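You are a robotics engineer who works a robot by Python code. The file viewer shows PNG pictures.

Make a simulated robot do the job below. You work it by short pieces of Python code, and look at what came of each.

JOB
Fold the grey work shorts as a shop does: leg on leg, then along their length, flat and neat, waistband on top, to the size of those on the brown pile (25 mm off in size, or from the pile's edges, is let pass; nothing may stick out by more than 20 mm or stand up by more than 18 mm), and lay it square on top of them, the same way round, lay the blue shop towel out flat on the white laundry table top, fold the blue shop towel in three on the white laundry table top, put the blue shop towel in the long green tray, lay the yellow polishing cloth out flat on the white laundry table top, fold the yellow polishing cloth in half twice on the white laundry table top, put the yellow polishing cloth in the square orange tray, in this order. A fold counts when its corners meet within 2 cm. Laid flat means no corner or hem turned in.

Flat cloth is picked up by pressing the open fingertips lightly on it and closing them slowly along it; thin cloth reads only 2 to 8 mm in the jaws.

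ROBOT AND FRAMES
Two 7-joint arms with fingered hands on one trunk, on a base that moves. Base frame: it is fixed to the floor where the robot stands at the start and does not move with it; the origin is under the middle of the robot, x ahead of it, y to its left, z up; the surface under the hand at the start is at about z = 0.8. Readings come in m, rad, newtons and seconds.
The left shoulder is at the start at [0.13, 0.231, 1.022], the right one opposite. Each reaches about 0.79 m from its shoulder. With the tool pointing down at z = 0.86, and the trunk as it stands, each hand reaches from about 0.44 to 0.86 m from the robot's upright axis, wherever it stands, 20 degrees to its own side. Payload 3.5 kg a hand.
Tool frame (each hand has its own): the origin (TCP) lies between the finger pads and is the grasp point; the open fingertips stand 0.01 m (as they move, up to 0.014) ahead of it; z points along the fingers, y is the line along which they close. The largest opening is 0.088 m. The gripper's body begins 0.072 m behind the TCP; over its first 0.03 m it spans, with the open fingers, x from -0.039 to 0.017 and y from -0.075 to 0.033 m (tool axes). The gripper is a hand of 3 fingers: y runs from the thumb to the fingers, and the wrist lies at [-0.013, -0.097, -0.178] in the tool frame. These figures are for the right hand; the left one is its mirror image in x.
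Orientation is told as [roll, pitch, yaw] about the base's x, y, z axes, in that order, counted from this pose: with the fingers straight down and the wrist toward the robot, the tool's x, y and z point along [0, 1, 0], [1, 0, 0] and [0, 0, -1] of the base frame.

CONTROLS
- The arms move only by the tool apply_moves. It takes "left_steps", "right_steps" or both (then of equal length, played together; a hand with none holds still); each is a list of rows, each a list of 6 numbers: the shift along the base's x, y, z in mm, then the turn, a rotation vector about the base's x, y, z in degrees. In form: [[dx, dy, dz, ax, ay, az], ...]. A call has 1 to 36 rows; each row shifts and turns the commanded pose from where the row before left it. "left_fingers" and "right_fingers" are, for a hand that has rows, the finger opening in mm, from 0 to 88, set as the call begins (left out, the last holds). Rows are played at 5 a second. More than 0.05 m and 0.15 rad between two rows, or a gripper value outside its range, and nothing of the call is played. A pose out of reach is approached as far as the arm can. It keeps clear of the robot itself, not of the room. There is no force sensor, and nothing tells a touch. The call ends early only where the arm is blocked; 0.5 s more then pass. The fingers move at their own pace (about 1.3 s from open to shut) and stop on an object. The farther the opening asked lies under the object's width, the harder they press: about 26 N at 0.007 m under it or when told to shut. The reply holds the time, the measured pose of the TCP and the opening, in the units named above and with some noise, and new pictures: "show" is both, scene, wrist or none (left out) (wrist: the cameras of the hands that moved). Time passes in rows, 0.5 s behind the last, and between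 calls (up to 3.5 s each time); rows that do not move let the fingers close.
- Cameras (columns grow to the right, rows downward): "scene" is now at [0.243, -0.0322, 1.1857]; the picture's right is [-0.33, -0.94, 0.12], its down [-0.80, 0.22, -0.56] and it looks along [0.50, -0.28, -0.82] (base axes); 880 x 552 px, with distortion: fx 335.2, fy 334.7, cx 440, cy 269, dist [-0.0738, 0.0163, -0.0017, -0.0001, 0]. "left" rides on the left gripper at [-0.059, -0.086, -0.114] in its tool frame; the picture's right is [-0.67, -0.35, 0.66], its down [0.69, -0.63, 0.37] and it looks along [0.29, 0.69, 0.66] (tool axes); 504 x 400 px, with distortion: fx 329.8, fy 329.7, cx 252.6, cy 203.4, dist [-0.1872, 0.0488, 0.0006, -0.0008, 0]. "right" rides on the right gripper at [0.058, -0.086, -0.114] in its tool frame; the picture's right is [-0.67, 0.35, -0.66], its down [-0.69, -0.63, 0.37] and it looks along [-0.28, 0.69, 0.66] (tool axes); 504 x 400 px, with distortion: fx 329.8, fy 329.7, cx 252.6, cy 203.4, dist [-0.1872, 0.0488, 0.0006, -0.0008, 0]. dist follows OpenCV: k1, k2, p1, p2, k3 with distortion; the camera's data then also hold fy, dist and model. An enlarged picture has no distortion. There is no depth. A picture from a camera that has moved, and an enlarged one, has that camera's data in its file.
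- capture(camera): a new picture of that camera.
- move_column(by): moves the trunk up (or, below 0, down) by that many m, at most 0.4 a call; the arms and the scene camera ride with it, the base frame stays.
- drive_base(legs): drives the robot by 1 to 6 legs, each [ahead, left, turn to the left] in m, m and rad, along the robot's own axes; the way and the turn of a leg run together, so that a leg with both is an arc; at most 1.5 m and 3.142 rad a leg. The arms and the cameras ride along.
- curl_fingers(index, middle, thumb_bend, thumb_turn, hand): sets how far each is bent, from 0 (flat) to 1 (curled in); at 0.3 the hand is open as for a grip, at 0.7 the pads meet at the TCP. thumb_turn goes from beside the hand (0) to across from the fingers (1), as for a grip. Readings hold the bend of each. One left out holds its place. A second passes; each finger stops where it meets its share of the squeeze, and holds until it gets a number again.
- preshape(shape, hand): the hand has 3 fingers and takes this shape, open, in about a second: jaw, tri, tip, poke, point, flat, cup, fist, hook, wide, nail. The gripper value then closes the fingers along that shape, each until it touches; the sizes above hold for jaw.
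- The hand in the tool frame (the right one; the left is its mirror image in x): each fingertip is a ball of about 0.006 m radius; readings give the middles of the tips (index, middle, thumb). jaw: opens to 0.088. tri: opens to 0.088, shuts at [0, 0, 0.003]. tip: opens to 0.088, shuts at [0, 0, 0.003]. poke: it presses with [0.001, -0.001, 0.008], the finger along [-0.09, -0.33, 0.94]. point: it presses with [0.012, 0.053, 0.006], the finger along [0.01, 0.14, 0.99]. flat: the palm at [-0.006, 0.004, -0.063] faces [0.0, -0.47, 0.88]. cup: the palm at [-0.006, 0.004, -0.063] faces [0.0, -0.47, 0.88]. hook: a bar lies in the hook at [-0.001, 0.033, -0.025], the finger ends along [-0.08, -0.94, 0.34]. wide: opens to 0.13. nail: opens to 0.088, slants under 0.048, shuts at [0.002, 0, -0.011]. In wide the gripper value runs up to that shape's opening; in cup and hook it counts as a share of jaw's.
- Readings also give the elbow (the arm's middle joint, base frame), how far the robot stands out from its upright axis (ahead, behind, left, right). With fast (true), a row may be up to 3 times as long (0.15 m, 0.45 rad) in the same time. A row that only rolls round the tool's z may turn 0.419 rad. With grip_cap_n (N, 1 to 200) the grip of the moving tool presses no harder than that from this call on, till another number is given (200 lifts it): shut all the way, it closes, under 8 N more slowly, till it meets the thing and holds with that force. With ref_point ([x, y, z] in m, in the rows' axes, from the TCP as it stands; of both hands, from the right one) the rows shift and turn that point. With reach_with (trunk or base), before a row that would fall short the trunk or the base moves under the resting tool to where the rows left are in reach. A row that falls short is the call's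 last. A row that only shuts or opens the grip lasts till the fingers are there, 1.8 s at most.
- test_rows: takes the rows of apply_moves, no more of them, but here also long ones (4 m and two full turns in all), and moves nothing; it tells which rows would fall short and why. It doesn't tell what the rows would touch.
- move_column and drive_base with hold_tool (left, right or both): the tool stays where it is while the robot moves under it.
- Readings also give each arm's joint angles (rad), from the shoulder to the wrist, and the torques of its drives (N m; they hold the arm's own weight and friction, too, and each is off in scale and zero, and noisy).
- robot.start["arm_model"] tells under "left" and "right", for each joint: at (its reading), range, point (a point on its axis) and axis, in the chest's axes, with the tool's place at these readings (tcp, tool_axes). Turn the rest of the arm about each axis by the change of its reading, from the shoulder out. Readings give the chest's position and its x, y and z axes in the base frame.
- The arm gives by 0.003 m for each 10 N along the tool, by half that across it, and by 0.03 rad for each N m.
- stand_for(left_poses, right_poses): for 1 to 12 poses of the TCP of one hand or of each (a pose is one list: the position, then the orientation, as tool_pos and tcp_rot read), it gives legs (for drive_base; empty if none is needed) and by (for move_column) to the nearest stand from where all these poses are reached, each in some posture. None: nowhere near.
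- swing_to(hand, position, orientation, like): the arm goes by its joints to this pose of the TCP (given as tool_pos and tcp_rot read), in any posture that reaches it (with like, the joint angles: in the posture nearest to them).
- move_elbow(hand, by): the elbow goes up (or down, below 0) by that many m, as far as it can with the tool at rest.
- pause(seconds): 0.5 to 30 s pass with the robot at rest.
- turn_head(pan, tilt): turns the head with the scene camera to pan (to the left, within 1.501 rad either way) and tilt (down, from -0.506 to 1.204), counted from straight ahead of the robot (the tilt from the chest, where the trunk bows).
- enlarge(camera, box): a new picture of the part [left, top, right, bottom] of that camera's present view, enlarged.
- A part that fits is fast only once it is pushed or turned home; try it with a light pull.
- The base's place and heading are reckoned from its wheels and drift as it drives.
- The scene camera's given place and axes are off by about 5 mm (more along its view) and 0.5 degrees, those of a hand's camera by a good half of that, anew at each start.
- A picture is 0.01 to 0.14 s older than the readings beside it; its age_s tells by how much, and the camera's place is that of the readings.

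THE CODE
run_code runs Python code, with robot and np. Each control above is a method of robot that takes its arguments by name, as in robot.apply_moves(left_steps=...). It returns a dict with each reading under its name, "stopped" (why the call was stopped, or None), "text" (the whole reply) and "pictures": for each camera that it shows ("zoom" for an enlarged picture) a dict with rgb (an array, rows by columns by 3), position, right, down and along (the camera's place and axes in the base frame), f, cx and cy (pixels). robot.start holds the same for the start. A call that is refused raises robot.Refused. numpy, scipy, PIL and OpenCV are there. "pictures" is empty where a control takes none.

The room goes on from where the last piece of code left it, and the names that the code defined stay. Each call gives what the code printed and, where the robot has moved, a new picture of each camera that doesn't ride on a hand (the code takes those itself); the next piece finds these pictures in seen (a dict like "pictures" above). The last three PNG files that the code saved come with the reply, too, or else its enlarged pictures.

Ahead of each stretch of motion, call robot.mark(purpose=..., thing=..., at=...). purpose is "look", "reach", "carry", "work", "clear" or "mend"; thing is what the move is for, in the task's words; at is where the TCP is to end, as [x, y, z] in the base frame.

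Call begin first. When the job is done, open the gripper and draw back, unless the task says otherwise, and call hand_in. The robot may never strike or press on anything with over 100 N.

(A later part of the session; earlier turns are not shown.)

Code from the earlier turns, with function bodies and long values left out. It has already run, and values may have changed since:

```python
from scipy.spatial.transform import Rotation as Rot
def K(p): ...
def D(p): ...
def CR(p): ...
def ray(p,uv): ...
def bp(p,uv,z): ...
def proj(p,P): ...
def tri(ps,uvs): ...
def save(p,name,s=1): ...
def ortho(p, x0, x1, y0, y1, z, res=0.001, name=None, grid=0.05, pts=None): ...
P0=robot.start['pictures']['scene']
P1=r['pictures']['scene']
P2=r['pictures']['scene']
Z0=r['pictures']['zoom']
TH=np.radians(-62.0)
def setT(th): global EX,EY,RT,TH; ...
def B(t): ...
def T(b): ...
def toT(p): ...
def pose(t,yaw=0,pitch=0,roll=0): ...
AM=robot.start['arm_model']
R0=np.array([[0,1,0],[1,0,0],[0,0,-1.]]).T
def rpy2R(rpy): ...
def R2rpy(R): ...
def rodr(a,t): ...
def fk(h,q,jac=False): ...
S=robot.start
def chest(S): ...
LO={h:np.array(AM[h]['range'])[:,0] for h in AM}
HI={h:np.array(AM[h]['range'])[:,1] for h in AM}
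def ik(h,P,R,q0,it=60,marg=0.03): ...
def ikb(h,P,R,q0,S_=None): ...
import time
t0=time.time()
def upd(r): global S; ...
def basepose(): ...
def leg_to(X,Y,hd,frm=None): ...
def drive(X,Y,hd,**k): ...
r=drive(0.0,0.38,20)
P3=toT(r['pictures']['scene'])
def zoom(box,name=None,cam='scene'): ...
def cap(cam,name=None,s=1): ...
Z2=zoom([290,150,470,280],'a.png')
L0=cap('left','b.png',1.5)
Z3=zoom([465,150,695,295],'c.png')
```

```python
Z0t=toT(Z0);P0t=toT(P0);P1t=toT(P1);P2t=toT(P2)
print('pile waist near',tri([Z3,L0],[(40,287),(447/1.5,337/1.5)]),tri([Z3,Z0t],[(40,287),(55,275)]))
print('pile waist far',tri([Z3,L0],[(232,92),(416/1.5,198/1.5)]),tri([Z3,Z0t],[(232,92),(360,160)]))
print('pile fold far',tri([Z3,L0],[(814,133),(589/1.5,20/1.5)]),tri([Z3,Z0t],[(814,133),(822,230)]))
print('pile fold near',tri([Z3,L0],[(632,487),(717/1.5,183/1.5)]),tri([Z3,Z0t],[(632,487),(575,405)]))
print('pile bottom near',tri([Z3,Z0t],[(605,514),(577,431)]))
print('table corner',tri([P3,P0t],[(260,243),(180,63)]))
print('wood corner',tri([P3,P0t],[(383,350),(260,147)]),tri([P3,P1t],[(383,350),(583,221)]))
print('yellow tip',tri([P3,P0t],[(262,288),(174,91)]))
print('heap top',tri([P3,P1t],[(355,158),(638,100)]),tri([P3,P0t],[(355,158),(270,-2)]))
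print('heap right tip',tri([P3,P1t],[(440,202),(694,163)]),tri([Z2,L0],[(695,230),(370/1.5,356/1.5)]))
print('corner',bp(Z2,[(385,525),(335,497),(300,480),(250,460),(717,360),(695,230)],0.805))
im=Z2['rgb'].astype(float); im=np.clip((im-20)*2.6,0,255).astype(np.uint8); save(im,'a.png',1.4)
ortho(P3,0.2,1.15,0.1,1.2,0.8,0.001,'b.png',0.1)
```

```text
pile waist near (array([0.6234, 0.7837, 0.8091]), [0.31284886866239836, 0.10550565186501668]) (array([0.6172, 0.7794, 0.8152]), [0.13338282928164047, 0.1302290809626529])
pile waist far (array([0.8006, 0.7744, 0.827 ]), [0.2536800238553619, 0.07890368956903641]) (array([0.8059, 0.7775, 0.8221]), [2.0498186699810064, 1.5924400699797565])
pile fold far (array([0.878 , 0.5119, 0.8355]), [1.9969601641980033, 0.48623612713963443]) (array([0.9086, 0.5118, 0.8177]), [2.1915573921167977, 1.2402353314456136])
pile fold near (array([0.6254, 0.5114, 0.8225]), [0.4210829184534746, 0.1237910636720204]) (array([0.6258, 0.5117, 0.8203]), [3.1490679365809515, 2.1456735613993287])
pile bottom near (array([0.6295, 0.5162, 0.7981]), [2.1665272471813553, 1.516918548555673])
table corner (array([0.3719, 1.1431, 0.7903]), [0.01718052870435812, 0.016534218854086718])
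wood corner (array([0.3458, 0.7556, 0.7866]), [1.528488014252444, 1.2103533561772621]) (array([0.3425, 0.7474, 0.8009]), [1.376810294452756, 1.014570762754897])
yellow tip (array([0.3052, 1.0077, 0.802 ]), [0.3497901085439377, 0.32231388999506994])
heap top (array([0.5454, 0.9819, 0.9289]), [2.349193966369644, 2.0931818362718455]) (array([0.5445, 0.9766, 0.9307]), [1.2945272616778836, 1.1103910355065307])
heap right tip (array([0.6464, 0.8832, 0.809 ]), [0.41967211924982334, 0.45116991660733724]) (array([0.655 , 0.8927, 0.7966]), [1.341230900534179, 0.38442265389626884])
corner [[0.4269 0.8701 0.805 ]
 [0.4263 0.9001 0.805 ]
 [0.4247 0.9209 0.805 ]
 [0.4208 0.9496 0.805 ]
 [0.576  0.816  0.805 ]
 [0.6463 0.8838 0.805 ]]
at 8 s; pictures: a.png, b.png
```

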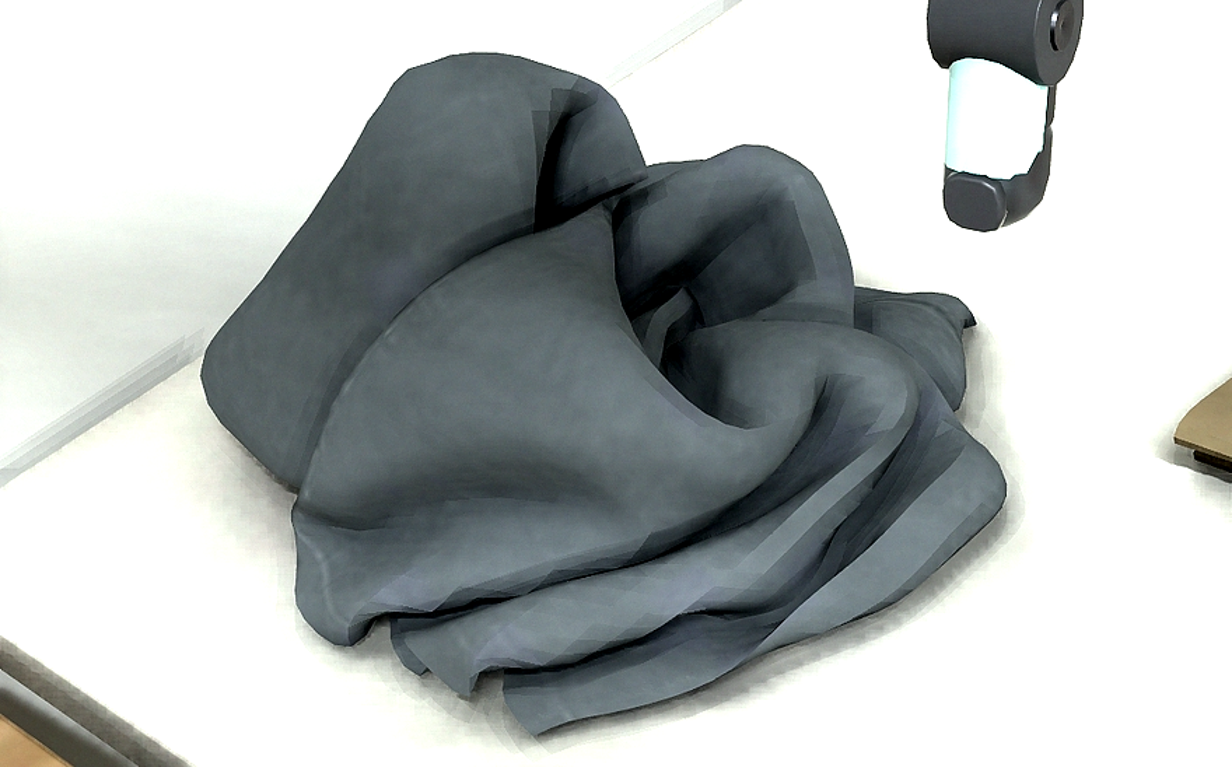

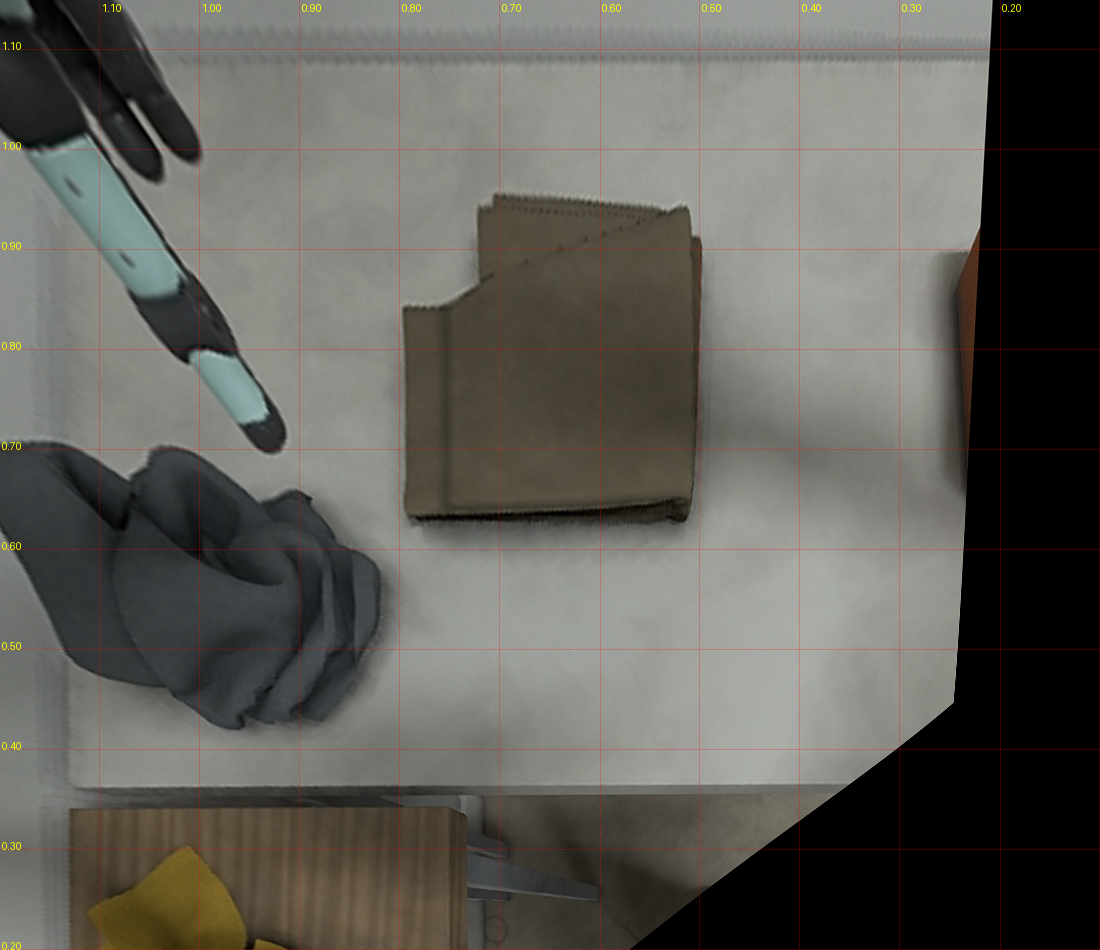

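```python
from scipy.interpolate import PchipInterpolator, CubicSpline
from scipy.spatial.transform import Slerp
def O(yaw=0,pitch=0,roll=0): return Rot.from_euler('xyz',np.radians([roll,pitch,yaw])).as_matrix()@R0
def meas(h): return T(S[h+'_tool_pos']), RT.T@rpy2R(S[h+'_tcp_rot'])
def ypr(R): return np.degrees(Rot.from_matrix(R@R0.T).as_euler('xyz'))[::-1]
CMD={}
def sync(*hs):
    for h in (hs or ('left','right')): CMD[h]=meas(h)
sync()
def curve(h,wps):
    P=[CMD[h][0]];Rs=[CMD[h][1]]
    for w in wps:
        if isinstance(w,tuple) and len(w)==2: P.append(np.array(w[0],float));Rs.append(w[1] if w[1] is not None else Rs[-1])
        else: P.append(np.array(w,float));Rs.append(Rs[-1])
    return np.array(P),Rot.from_matrix(np.array(Rs))
def plan(L=None,R=None,v=0.04,w=0.12,ease=True,n=None,lin=False):
    C={h:curve(h,x) for h,x in (('left',L),('right',R)) if x is not None}
    m=len(next(iter(C.values()))[0]); seg=np.zeros(m-1)
    vv=np.ones(m-1)*np.array(v)
    for P,Rs in C.values():
        seg=np.maximum(seg,np.maximum(np.linalg.norm(np.diff(P,axis=0),axis=1)/vv,(Rs[1:]*Rs[:-1].inv()).magnitude()/w))
    seg=np.maximum(seg,0.05); s=np.r_[0,np.cumsum(seg)]
    N=n or max(1,int(np.ceil(s[-1]+(1.0 if ease and s[-1]>2 else 0))))
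    while True:
        wt=np.ones(N)
        if ease and N>=4: wt[0]=0.55;wt[-1]=0.45
        u=np.clip(np.r_[0,np.cumsum(wt)]/wt.sum()*s[-1],0,s[-1])
        out={};ok=True
        for h,(P,Rs) in C.items():
            p=(np.array([np.interp(u,s,P[:,i]) for i in range(3)]).T if lin or m==2 else PchipInterpolator(s,P)(u)); r=Slerp(s,Rs)(u)
            dp=np.diff(p,axis=0); dr=(r[1:]*r[:-1].inv()).as_rotvec()
            if np.linalg.norm(dp,axis=1).max()>max(0.0495,np.max(v)*1.05 if np.max(v)>0.05 else 0) or np.linalg.norm(dr,axis=1).max()>(0.148 if np.max(v)<=0.05 else 0.44): ok=False
            out[h]=(np.c_[B(dp)*1000,np.degrees(B(dr))],p,r)
        if ok: return out
        N+=1
def test(L=None,R=None,**k):
    o=plan(L,R,**k); a={h+'_steps':o[h][0].round(3).tolist() for h in o}
    n=len(next(iter(a.values())))
    if n>36:
        o=plan(L,R,**{**k,'v':0.12,'w':0.3}); a={h+'_steps':o[h][0].round(3).tolist() for h in o}
    r=robot.test_rows(**a); print(n,'rows:',r['text']); return r
def st(*hs):
    for h in (hs or ('left','right')):
        p,R_=meas(h); print(h,'at',p.round(4),'ypr',ypr(R_).round(1),'err',((p-CMD[h][0])*1000).round(1),'w',S[h+'_width'],'q',np.round(S[h+'_joint angles'],2))
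def play(o,lf=None,rf=None,hold=0,quiet=False,**k):
    rows={h:o[h][0].round(3).tolist()+[[0]*6]*hold for h in o}
    n=len(next(iter(rows.values())));i=0
    while i<n:
        a={h+'_steps':rows[h][i:i+36] for h in rows}
        if lf is not None and i==0:a['left_fingers']=lf
        if rf is not None and i==0:a['right_fingers']=rf
        r=upd(robot.apply_moves(**a,**k)); i+=36
        if r.get('stopped'):
            sync(*o.keys()); print(r['text'][:300]); st(*o.keys()); raise RuntimeError('stopped')
    for h in o: CMD[h]=(o[h][1][-1],o[h][2][-1].as_matrix())
    if not quiet: st(*o.keys())
    return r
def go(L=None,R=None,lf=None,rf=None,hold=0,v=0.04,w=0.12,ease=True,n=None,lin=False,quiet=False,**k):
    if lf is not None and L is None: L=[CMD['left']]*(len(R) if R else 1)
    if rf is not None and R is None: R=[CMD['right']]*(len(L) if L else 1)
    return play(plan(L,R,v,w,ease,n,lin),lf,rf,hold,quiet,**k)
def mark(purpose,thing,at): robot.mark(purpose=purpose,thing=thing,at=[float(x) for x in B(at)])
def drive(X,Y,hd,**k):
    r=upd(robot.drive_base(legs=[leg_to(X,Y,hd)],**k)); sync(); print('base',np.round(basepose(),3)); return r
st()
SH='grey work shorts'
test(L=[([0.44,0.865,0.90],O(60)),[0.44,0.865,0.81],[0.44,0.865,1.0],([0.5,0.6,1.35],O(20,-50))])
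```

```text
left at [0.4435 0.6618 1.0716] ypr [19.3  0.1  0. ] err [0. 0. 0.] w 0.0877 q [ 2.27  1.18 -1.12  1.99  2.28 -2.1   2.05]
right at [0.5516 0.3086 1.1313] ypr [19.4  0.1  0.2] err [0. 0. 0.] w 0.0875 q [ 2.23  1.56 -0.97  1.91 -2.22  2.2  -3.01]
27 rows: every row is in reach
left fingertips at the last pose, as now bent (base frame): [[0.787, -0.177, 1.387], [0.797, -0.167, 1.387], [0.742, -0.13, 1.312]]
at 8 s; pictures: scene
```

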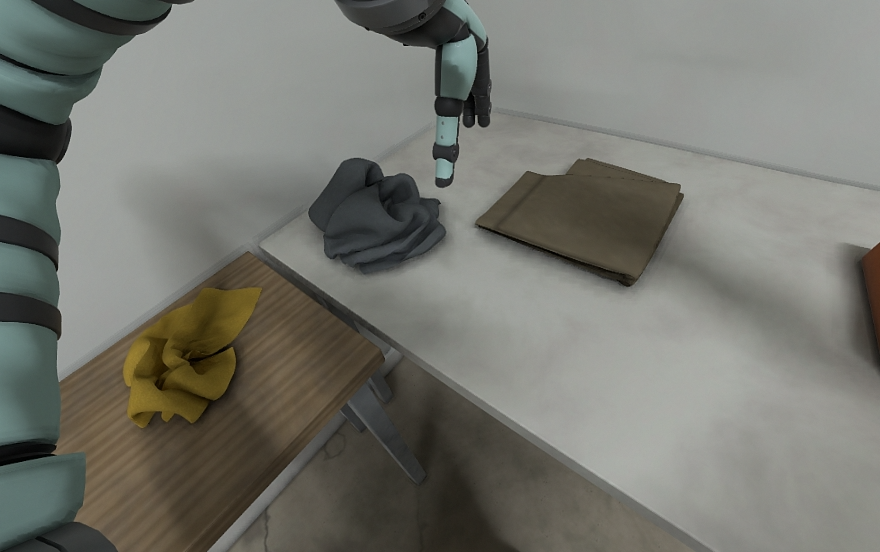

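```python
mark('reach',SH,[0.44,0.865,0.81])
go(L=[([0.44,0.865,0.885],O(55))],lf=45)
L1=cap('left','a.png',1.6)
Z4=zoom([290,170,470,300],'b.png')
print(S['left_fingertips'])
```

```text
left at [0.4405 0.8639 0.8857] ypr [54.9 -0.2 -0.2] err [ 0.5 -1.1  0.7] w 0.045 q [ 1.77  1.51 -1.28  2.09  1.73 -1.87  2.24]
[[-0.0049, 0.0284, 0.003], [0.0087, 0.0292, 0.0032], [-0.0003, -0.0289, 0.003]]
at 11 s; pictures: scene, a.png, b.png
```

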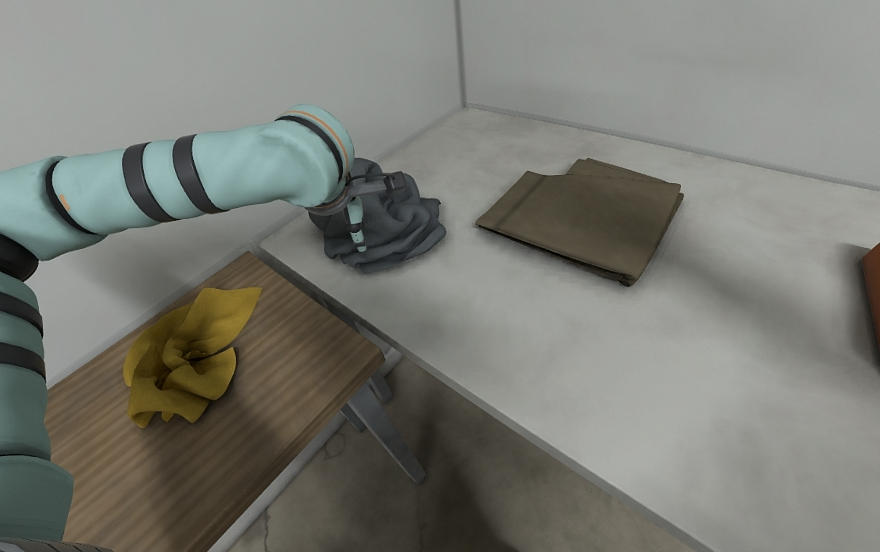

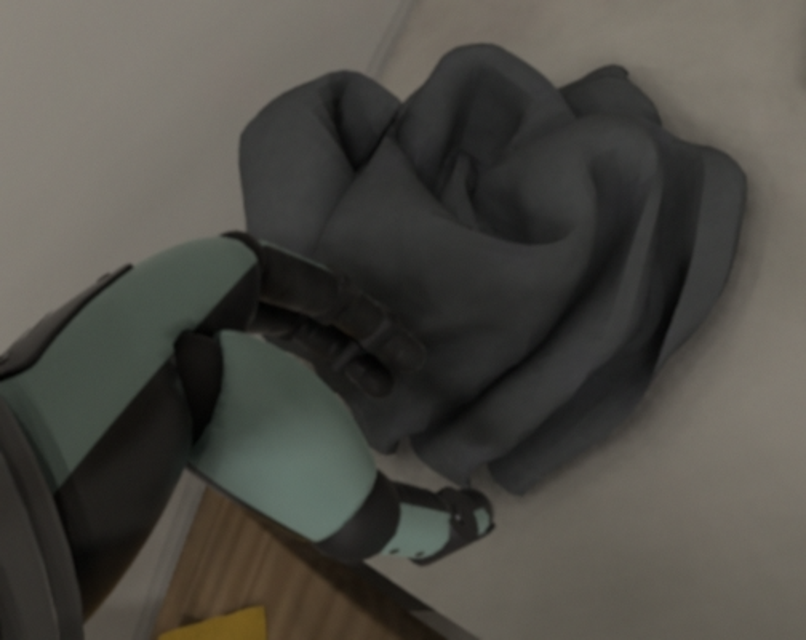

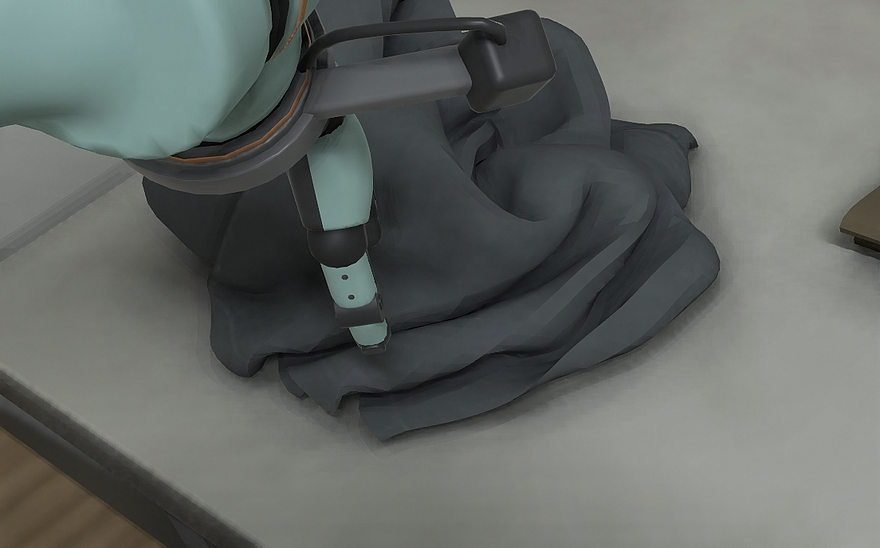

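```python
print('corner',tri([Z2,L1],[(385,525),(521/1.6,494/1.6)]))
print('edge2',tri([Z2,L1],[(358,482),(489/1.6,466/1.6)]))
print('c2',tri([Z2,L1],[(335,498),(468/1.6,484/1.6)]))
print('c3',tri([Z2,L1],[(250,460),(390/1.6,452/1.6)]))
print('tip',tri([Z2,L1],[(695,230),(628/1.6,72/1.6)]))
def tips(h):
    p,R_=meas(h); return p+np.array(S[h+'_fingertips'])@R_.T
print(tips('left'),proj(Z4,tips('left')),proj(L1,tips('left'))*1.6)
L2=zoom([230,200,420,350],'a.png','left')
```

```text
corner (array([0.4274, 0.8737, 0.8031]), [4.116637067800498, 2.4759145181935978])
edge2 (array([0.4327, 0.8879, 0.8147]), [1.4679889023887593, 0.874833714588686])
c2 (array([0.423 , 0.8956, 0.8107]), [3.2308754067253047, 1.868276039312989])
c3 (array([0.4212, 0.9523, 0.8044]), [3.271714231868699, 1.6594604765152057])
tip (array([0.6498, 0.8874, 0.8009]), [1.09959260050512, 0.62328598143786])
[[0.4608 0.8843 0.8828]
 [0.4501 0.8928 0.8826]
 [0.4241 0.84   0.8826]] [[368.4952 230.68  ]
 [332.9676 239.536 ]
 [375.9834 330.3983]] [[411.1257 348.9153]
 [383.2698 374.8389]
 [478.0517 506.2022]]
at 11 s; pictures: a.png
```

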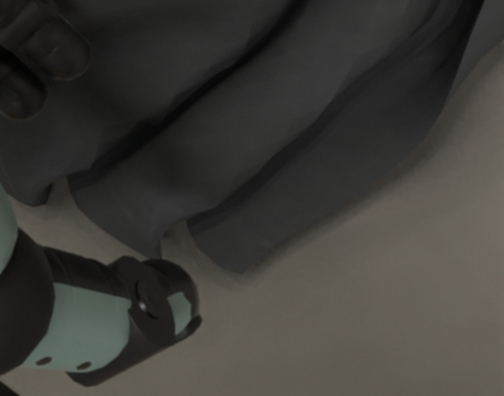

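```python
go(L=[[0.441,0.868,0.83],[0.441,0.868,0.811]],lf=38,v=[0.03,0.008])
print(S['left_fingertips'],S['left_joint torques'],S['left_bend'])
L2=cap('left','a.png',1.6)
Z4=zoom([320,210,440,300],'b.png')
```

```text
left at [0.4404 0.8674 0.8136] ypr [54.8 -0.5 -0.2] err [-0.6 -0.6  2.6] w 0.0385 q [ 1.61  1.46 -1.33  2.1   1.5  -1.74  2.28]
[[-0.0048, 0.0246, 0.0029], [0.0092, 0.025, 0.0038], [0.0004, -0.0259, 0.0013]] [8.02, 3.13, 3.0, 0.17, 0.32, 0.05, 0.23] [0.53, 0.53, 0.52, 1.0]
at 13 s; pictures: scene, a.png, b.png
```

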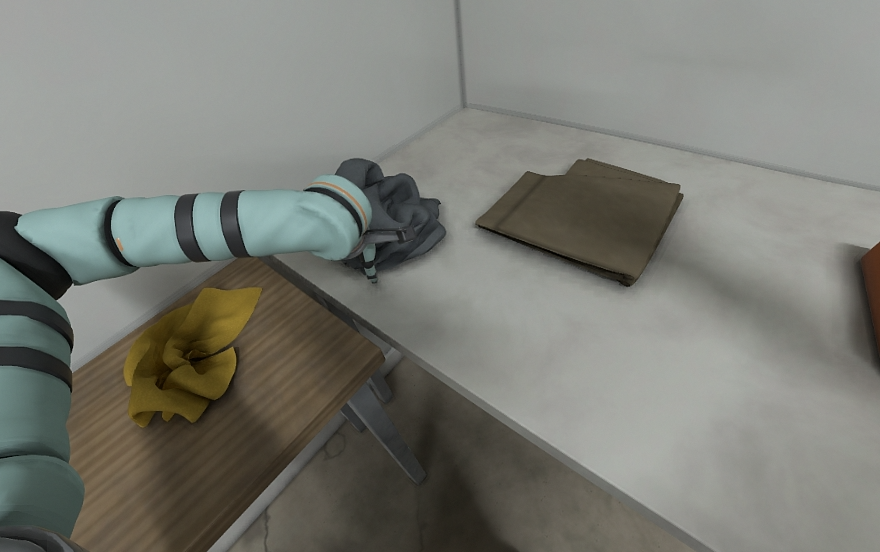

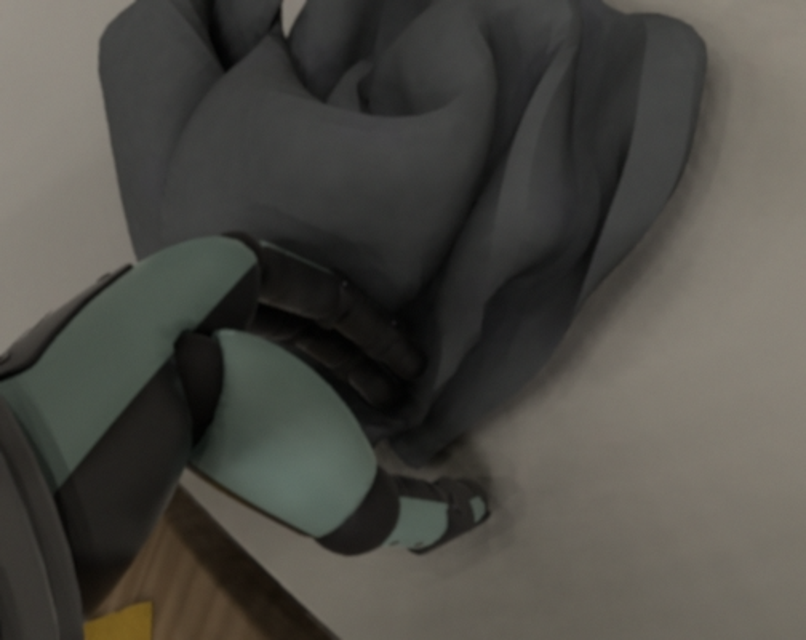

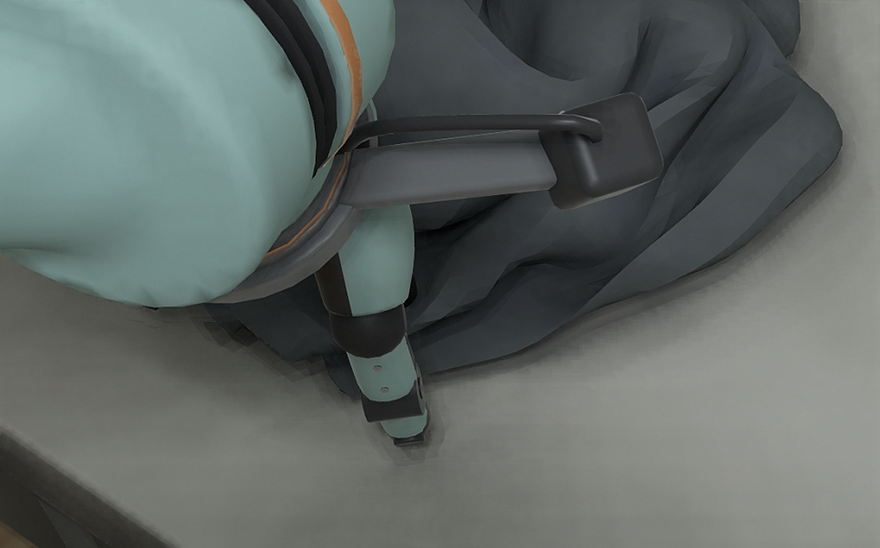

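```python
go(L=[[0.441,0.868,0.813]],lf=0,hold=4)
print(S['left_fingertips'])
mark('carry',SH,[0.48,0.62,1.35])
go(L=[[0.441,0.862,0.85],([0.45,0.83,0.96],O(50,-8))],v=[0.02,0.035])
L2=cap('left','a.png',1.6)
```

```text
left at [0.4403 0.8669 0.8148] ypr [54.9 -0.2 -0.2] err [-0.7 -1.1  1.8] w 0.0072 q [ 1.61  1.46 -1.32  2.1   1.5  -1.74  2.27]
[[-0.0055, 0.008, 0.0047], [0.0085, 0.0085, 0.0031], [-0.0009, -0.0114, 0.0017]]
left at [0.4509 0.8307 0.9603] ypr [49.8 -7.9  0.2] err [0.9 0.7 0.3] w 0.0 q [ 1.94  1.45 -1.23  2.14  1.84 -2.07  2.31]
at 16 s; pictures: scene, a.png
```

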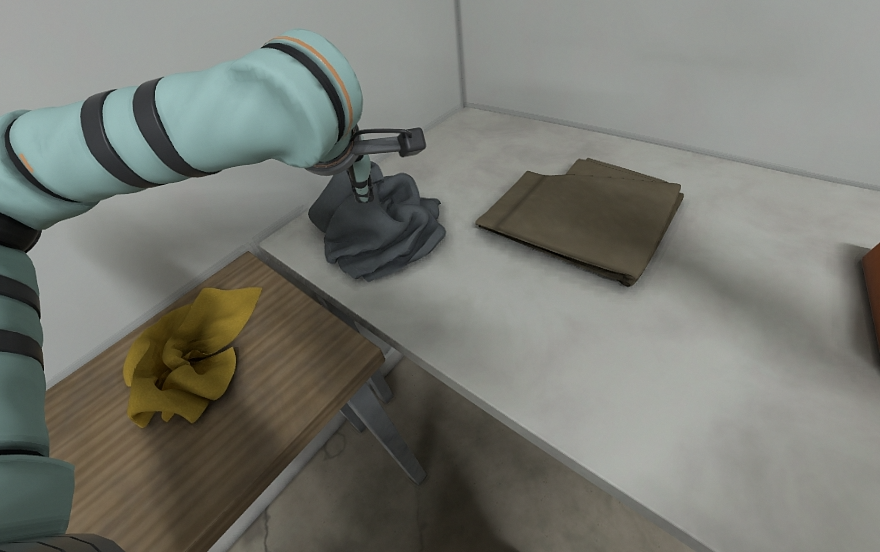

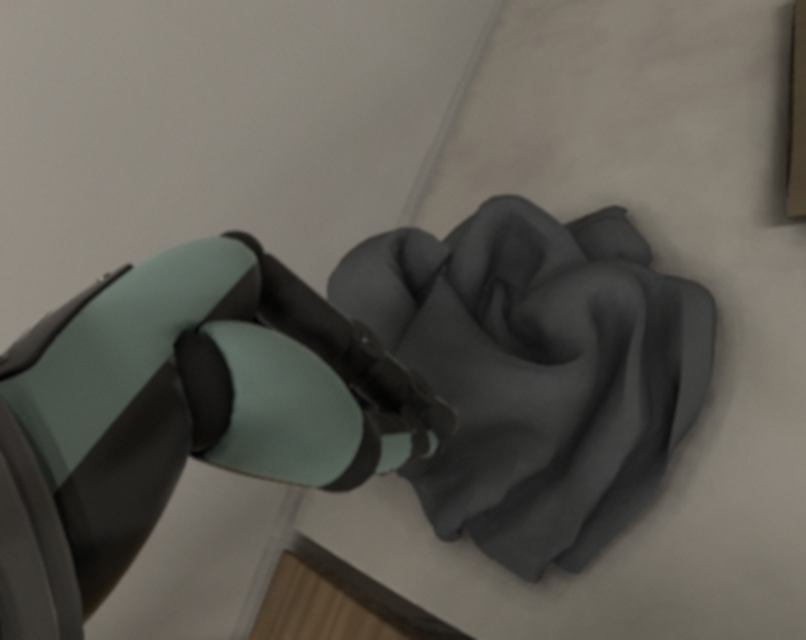

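```python
def boost(p,name,lo=20,g=2.6,s=1.3):
    im=np.clip((p['rgb'].astype(float)-lo)*g,0,255).astype(np.uint8); save(im,name,s)
Z5=zoom([305,195,455,295]); boost(Z5,'a.png',15,2.2,1)
L3=zoom([230,200,460,380],None,'left'); boost(L3,'b.png',15,2.2,1.6)
```

```text
at 19 s; pictures: a.png, b.png
```

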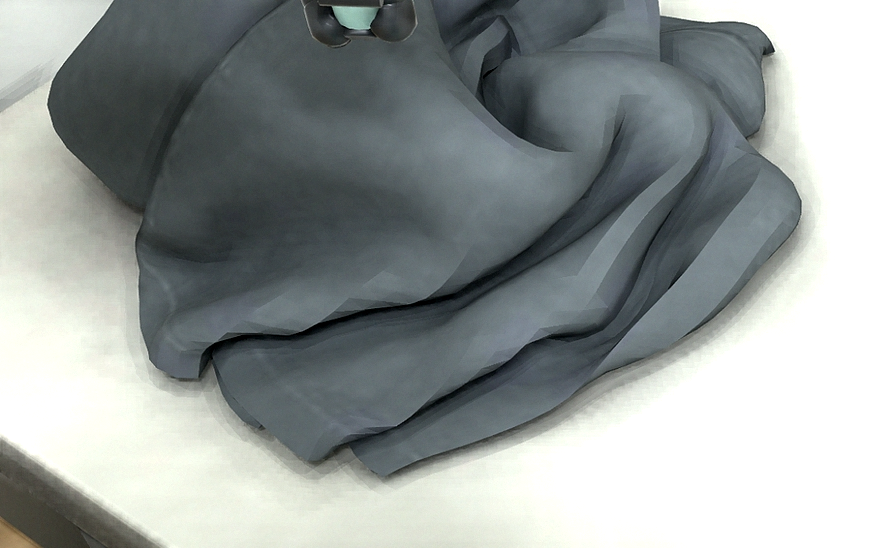

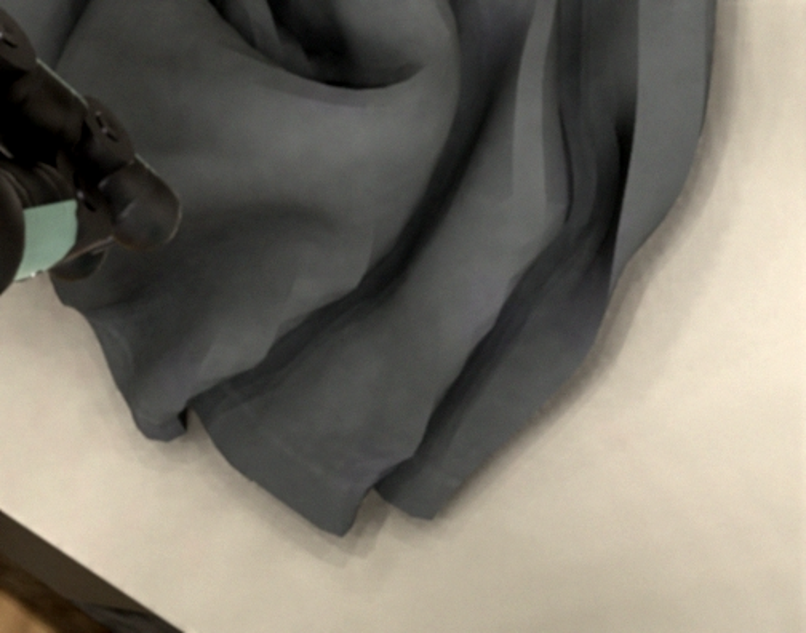

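```python
for n,a,b in [('corner',(385,478),(432,519)),('c2',(317,462),(343,535)),('c3',(197,380),(183,432)),('valley3',(211,347),(192,403)),('ridge2',(398,424),(415,455))]:
    print(n,tri([Z5,L3],[a,np.array(b)/1.6]))
ortho(Z5,0.36,0.62,0.78,1.04,0.812,0.0003,'a.png',0.02)
```

```text
corner (array([0.4195, 0.8551, 0.802 ]), [1.5199543109961822, 1.1613535884322699])
c2 (array([0.4083, 0.871 , 0.8109]), [4.687781298183598, 3.4505331512825266])
c3 (array([0.4141, 0.9385, 0.8036]), [1.805189193858406, 1.1340714202580864])
valley3 (array([0.4226, 0.9336, 0.8124]), [5.529704863940326, 3.509055000328959])
ridge2 (array([0.4321, 0.8577, 0.8128]), [0.09545886884368388, 0.07286593245008129])
at 19 s; pictures: a.png
```

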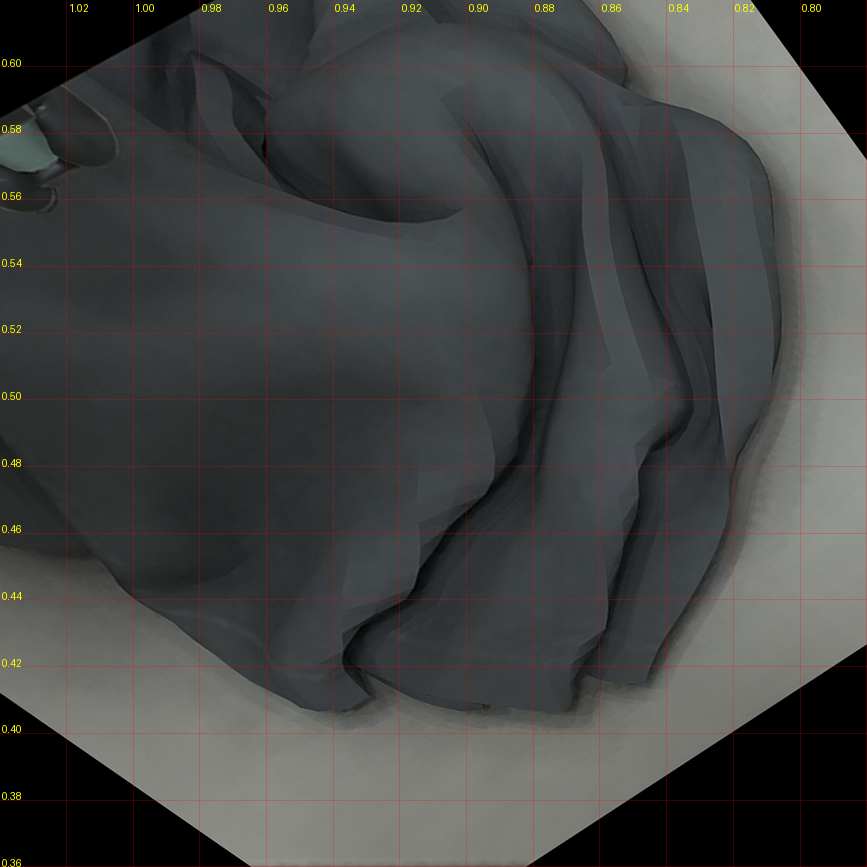

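```python
mark('mend',SH,[0.442,0.858,0.812])
go(L=[([0.442,0.858,0.87],O(68)),[0.442,0.858,0.825],[0.442,0.858,0.812]],lf=66,v=[0.025,0.025,0.01])
print(S['left_fingertips'])
L2=cap('left','a.png',1.6)
go(L=[CMD['left']],lf=0,grip_cap_n=6)
print(S['t'],S['left_fingertips'])
go(L=[CMD['left']],lf=0,grip_cap_n=200,hold=2)
print(S['t'],S['left_fingertips'],S['left_bend'])
L3=zoom([180,170,380,330],None,'left'); boost(L3,'b.png',5,2.2,1.6)
```

```text
left at [0.4418 0.8577 0.8148] ypr [67.9 -0.5 -0.1] err [-0.2 -0.3  2.8] w 0.0649 q [ 1.69  1.37 -1.39  2.06  1.66 -1.97  2.61]
[[-0.0049, 0.0401, 0.0026], [0.0091, 0.0382, 0.0024], [0.0002, -0.0401, 0.0029]]
left at [0.4418 0.858  0.8153] ypr [67.9 -0.5 -0.2] err [-0.2 -0.   3.3] w 0.0179 q [ 1.69  1.37 -1.39  2.06  1.66 -1.97  2.62]
23.4 [[-0.0056, 0.0199, 0.0037], [0.0086, 0.0121, 0.0049], [0.0002, -0.0156, 0.0028]]
left at [0.4411 0.8564 0.8161] ypr [67.9 -0.2 -0.2] err [-0.9 -1.6  4.1] w 0.0001 q [ 1.69  1.37 -1.39  2.06  1.66 -1.97  2.61]
24.6 [[-0.0048, 0.0037, 0.0029], [0.0104, 0.0, 0.0037], [-0.0009, -0.0081, 0.0031]] [0.71, 0.71, 0.7, 1.0]
at 25 s; pictures: scene, a.png, b.png
```

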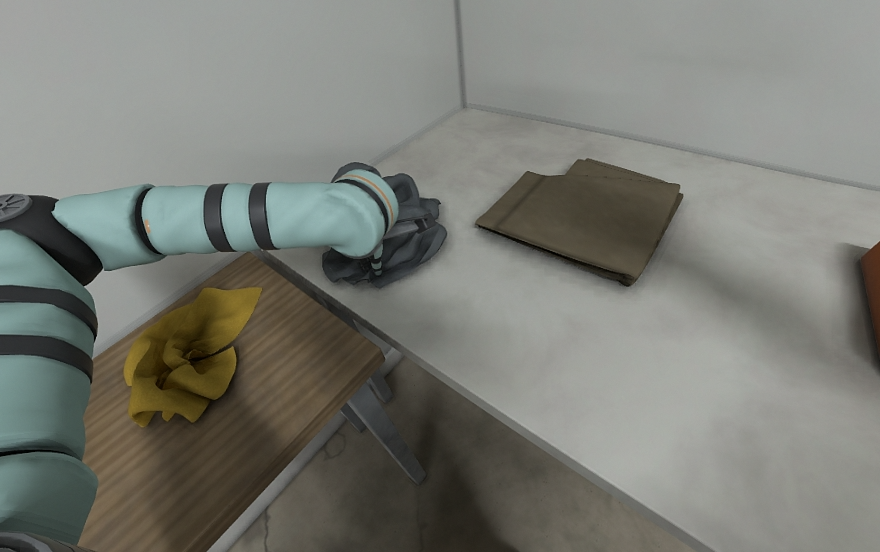

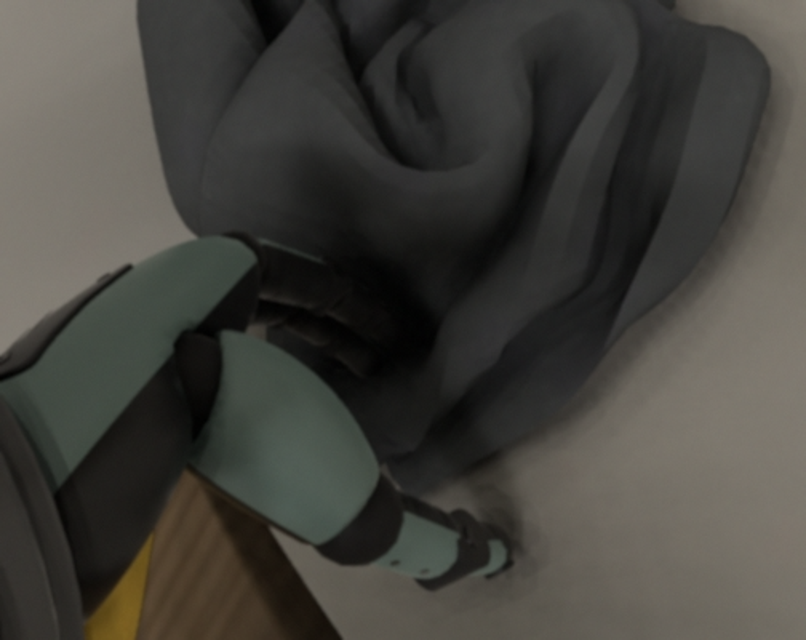

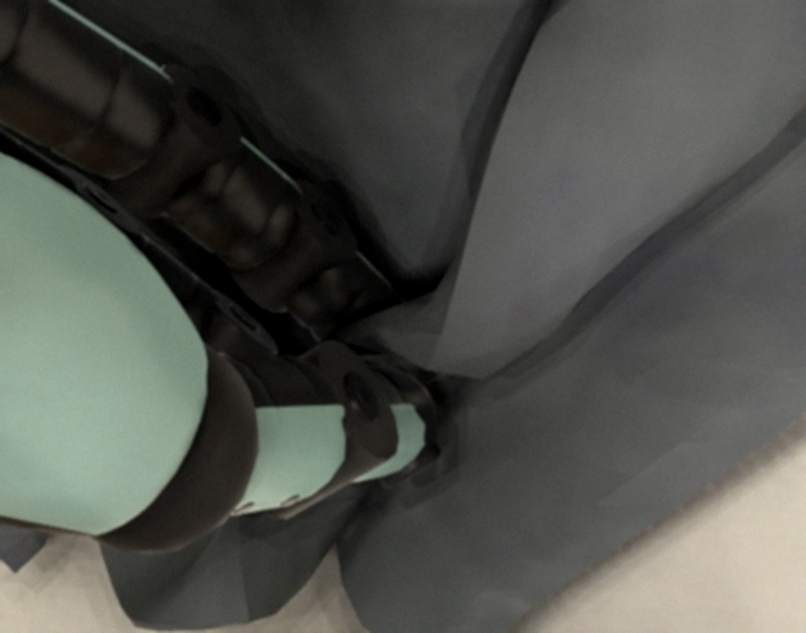

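```python
go(L=[[0.442,0.858,0.855]],v=0.008)
print(S['left_fingertips'])
L3=zoom([180,170,380,330],None,'left'); boost(L3,'b.png',5,2.2,1.6)
Z5=zoom([305,195,455,295]); boost(Z5,'a.png',15,2.2,1)
```

```text
left at [0.441  0.8579 0.8565] ypr [67.8 -0.1  0.1] err [-1.  -0.1  1.5] w 0.0001 q [ 1.78  1.4  -1.36  2.06  1.79 -2.04  2.59]
[[-0.0051, 0.0054, 0.0026], [0.0104, -0.001, 0.0043], [-0.0007, -0.0064, 0.0032]]
at 27 s; pictures: scene, b.png, a.png
```

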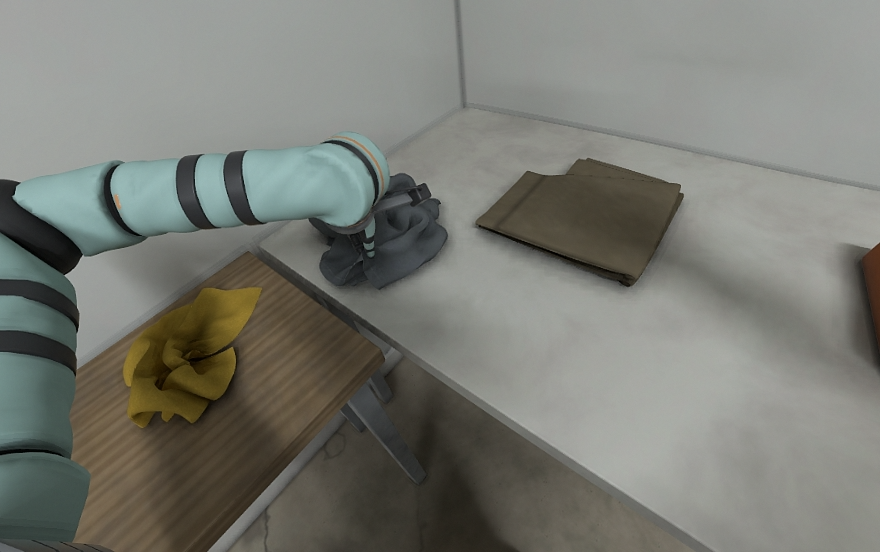

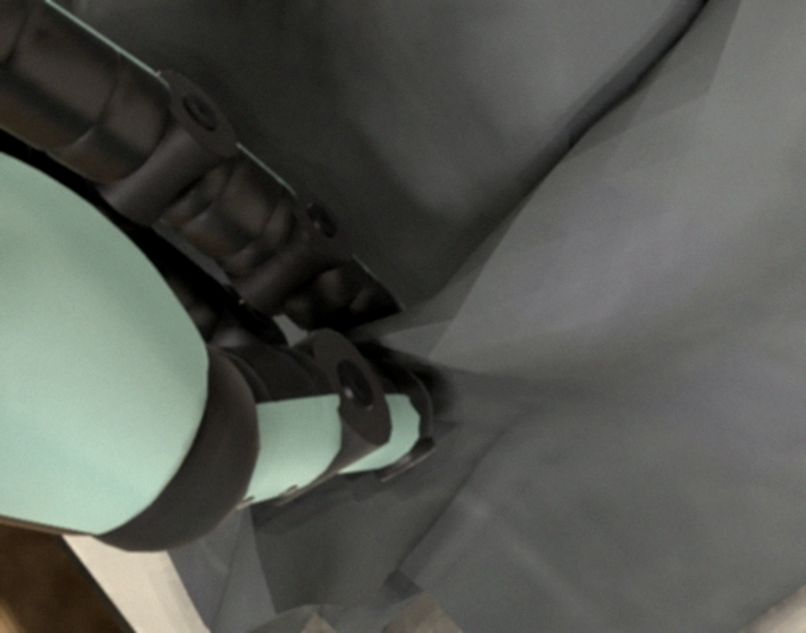

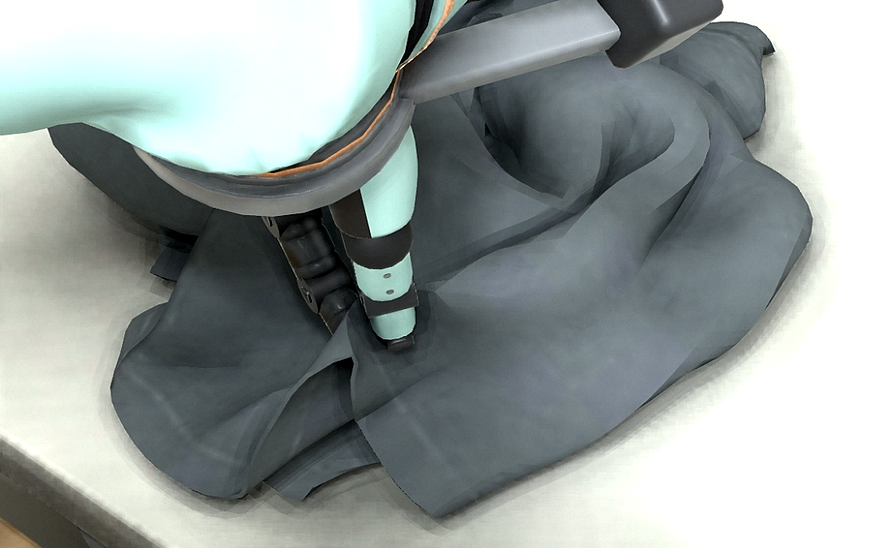

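```python
mark('carry',SH,[0.48,0.72,1.32])
test(L=[([0.46,0.85,1.05],O(55,-20)),([0.50,0.76,1.32],O(30,-55))])
go(L=[([0.46,0.85,1.05],O(55,-20)),([0.50,0.76,1.32],O(30,-55))],v=0.025)
print(S['left_fingertips'])
```

```text
14 rows: every row is in reach
left fingertips at the last pose, as now bent (base frame): [[0.909, -0.082, 1.323], [0.914, -0.068, 1.318], [0.905, -0.075, 1.313]]
left at [0.499  0.7621 1.322 ] ypr [ 29.9 -54.9   0.4] err [-1.   2.1  2. ] w 0.0001 q [ 2.33  1.18 -0.91  1.78  1.34 -1.98  1.67]
[[-0.0051, 0.0054, 0.0026], [0.0104, -0.001, 0.0043], [-0.0015, -0.0066, 0.003]]
at 32 s; pictures: scene
```

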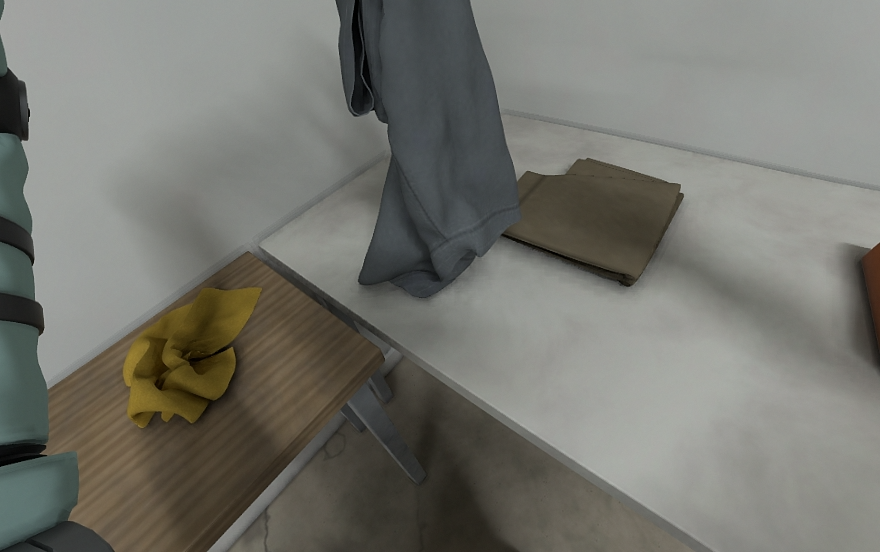

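```python
Z6=zoom([320,150,560,310]); boost(Z6,'a.png',15,1.8,1.2)
Z7=zoom([280,0,600,200]); boost(Z7,'b.png',15,1.8,1)
R1=cap('right','c.png',1.5)
```

```text
at 35 s; pictures: a.png, b.png, c.png
```

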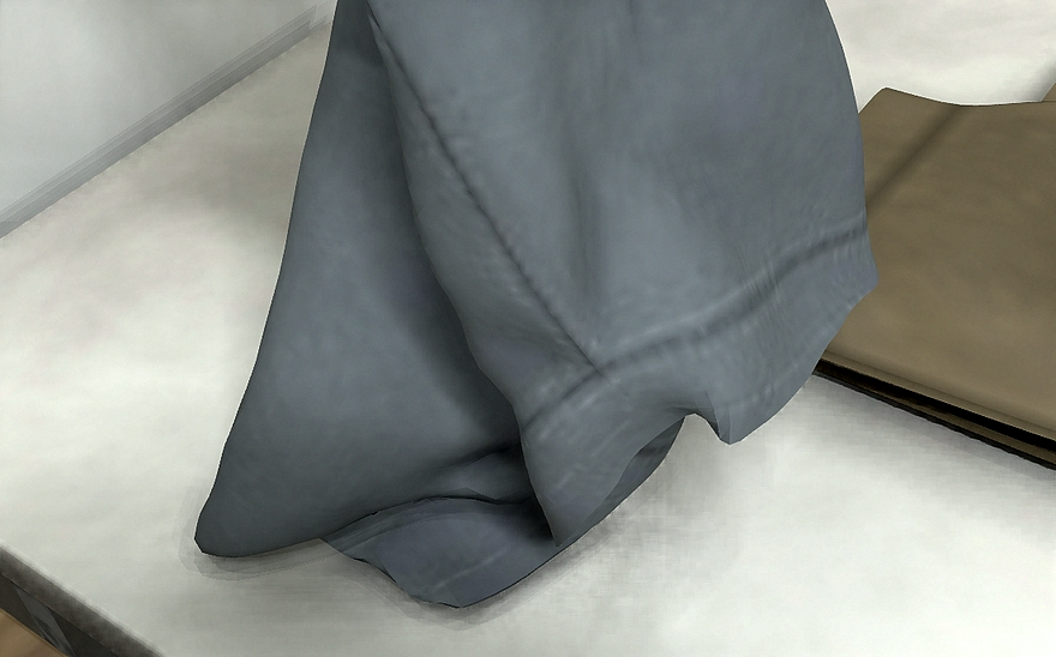

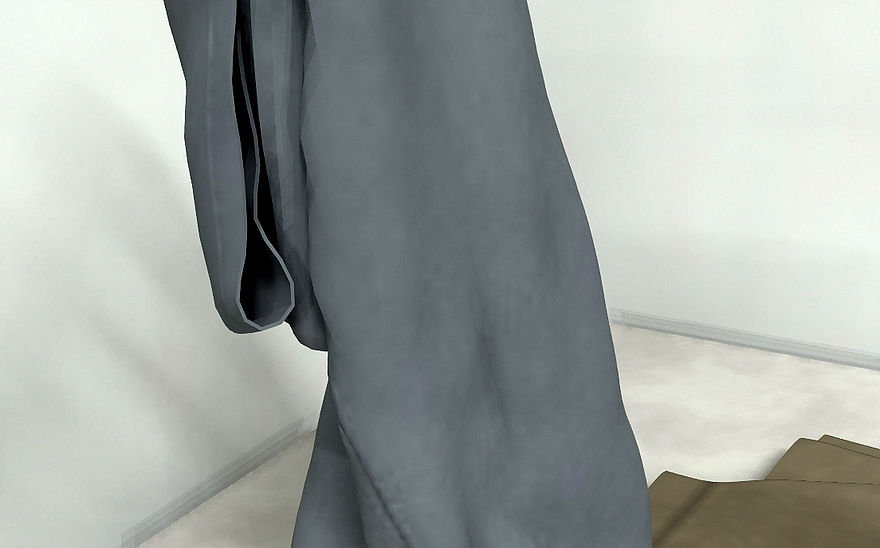

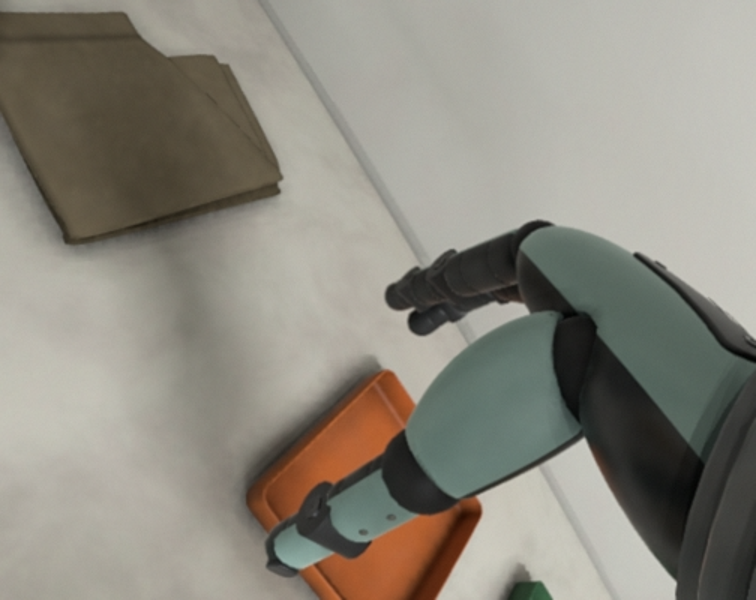

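```python
d=ray(Z6,(878/1.2,288/1.2))[0];o=Z6['position']
for t in np.arange(0.42,0.64,0.03):
    X=o+d*t; print(round(t,2),X,np.linalg.norm(X-CMD['left'][0]).round(3))
print(bp(Z6,np.array([(460,607),(200,550)])/1.2,0.805))
def ikT(h,p,R_,q0=None,S_=None): return ikb(h,B(p),RT@R_,q0 if q0 is not None else S[h+'_joint angles'],S_)
def Rzy(z,y):
    z=np.array(z,float);z/=np.linalg.norm(z);y=np.array(y,float);y-=z*(y@z);y/=np.linalg.norm(y);return np.array([np.cross(y,z),y,z]).T
for nm,R_ in [('z=+Y,y=+X',Rzy([0,1,0],[1,0,0])),('z=+Y dn30,y=+X',Rzy([0,1,-0.58],[1,0,0])),('z=+Y dn45,y=+X',Rzy([0,1,-1],[1,0,0])),('z=120,y=30',Rzy([-0.5,0.87,-0.3],[0.87,0.5,0])),('z=60,y=-30',Rzy([0.5,0.87,-0.3],[0.87,-0.5,0]))]:
    print(nm,ikT('right',[0.55,0.50,0.98],R_))
```

```text
0.42 [0.5359 0.6446 0.9364] 0.402
0.45 [0.5572 0.6546 0.9177] 0.42
0.48 [0.5784 0.6646 0.899 ] 0.439
0.51 [0.5997 0.6746 0.8804] 0.459
0.54 [0.6209 0.6846 0.8617] 0.48
0.57 [0.6422 0.6946 0.843 ] 0.502
0.6 [0.6634 0.7046 0.8244] 0.525
0.63 [0.6847 0.7146 0.8057] 0.548
[[0.4429 0.7561 0.805 ]
 [0.4072 0.8634 0.805 ]]
z=+Y,y=+X (array([ 0.6739,  0.4024, -0.0391,  2.3249, -2.8323,  1.1061, -1.8056]), False)
z=+Y dn30,y=+X (array([ 1.3642,  1.2526, -0.7218,  2.3548, -2.7407,  1.2607, -1.2119]), True)
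z=+Y dn45,y=+X (array([ 1.5836,  1.2134, -0.8216,  2.2814, -2.6187,  1.5238, -1.4848]), True)
z=120,y=30 (array([ 1.0818,  1.2009, -0.5134,  2.0415, -1.615 ,  0.6132, -2.1255]), True)
z=60,y=-30 (array([ 2.9371,  0.6652, -2.4291,  2.3903, -2.8323,  1.4138,  0.4364]), False)
at 35 s; pictures: none, as the robot has not moved
```

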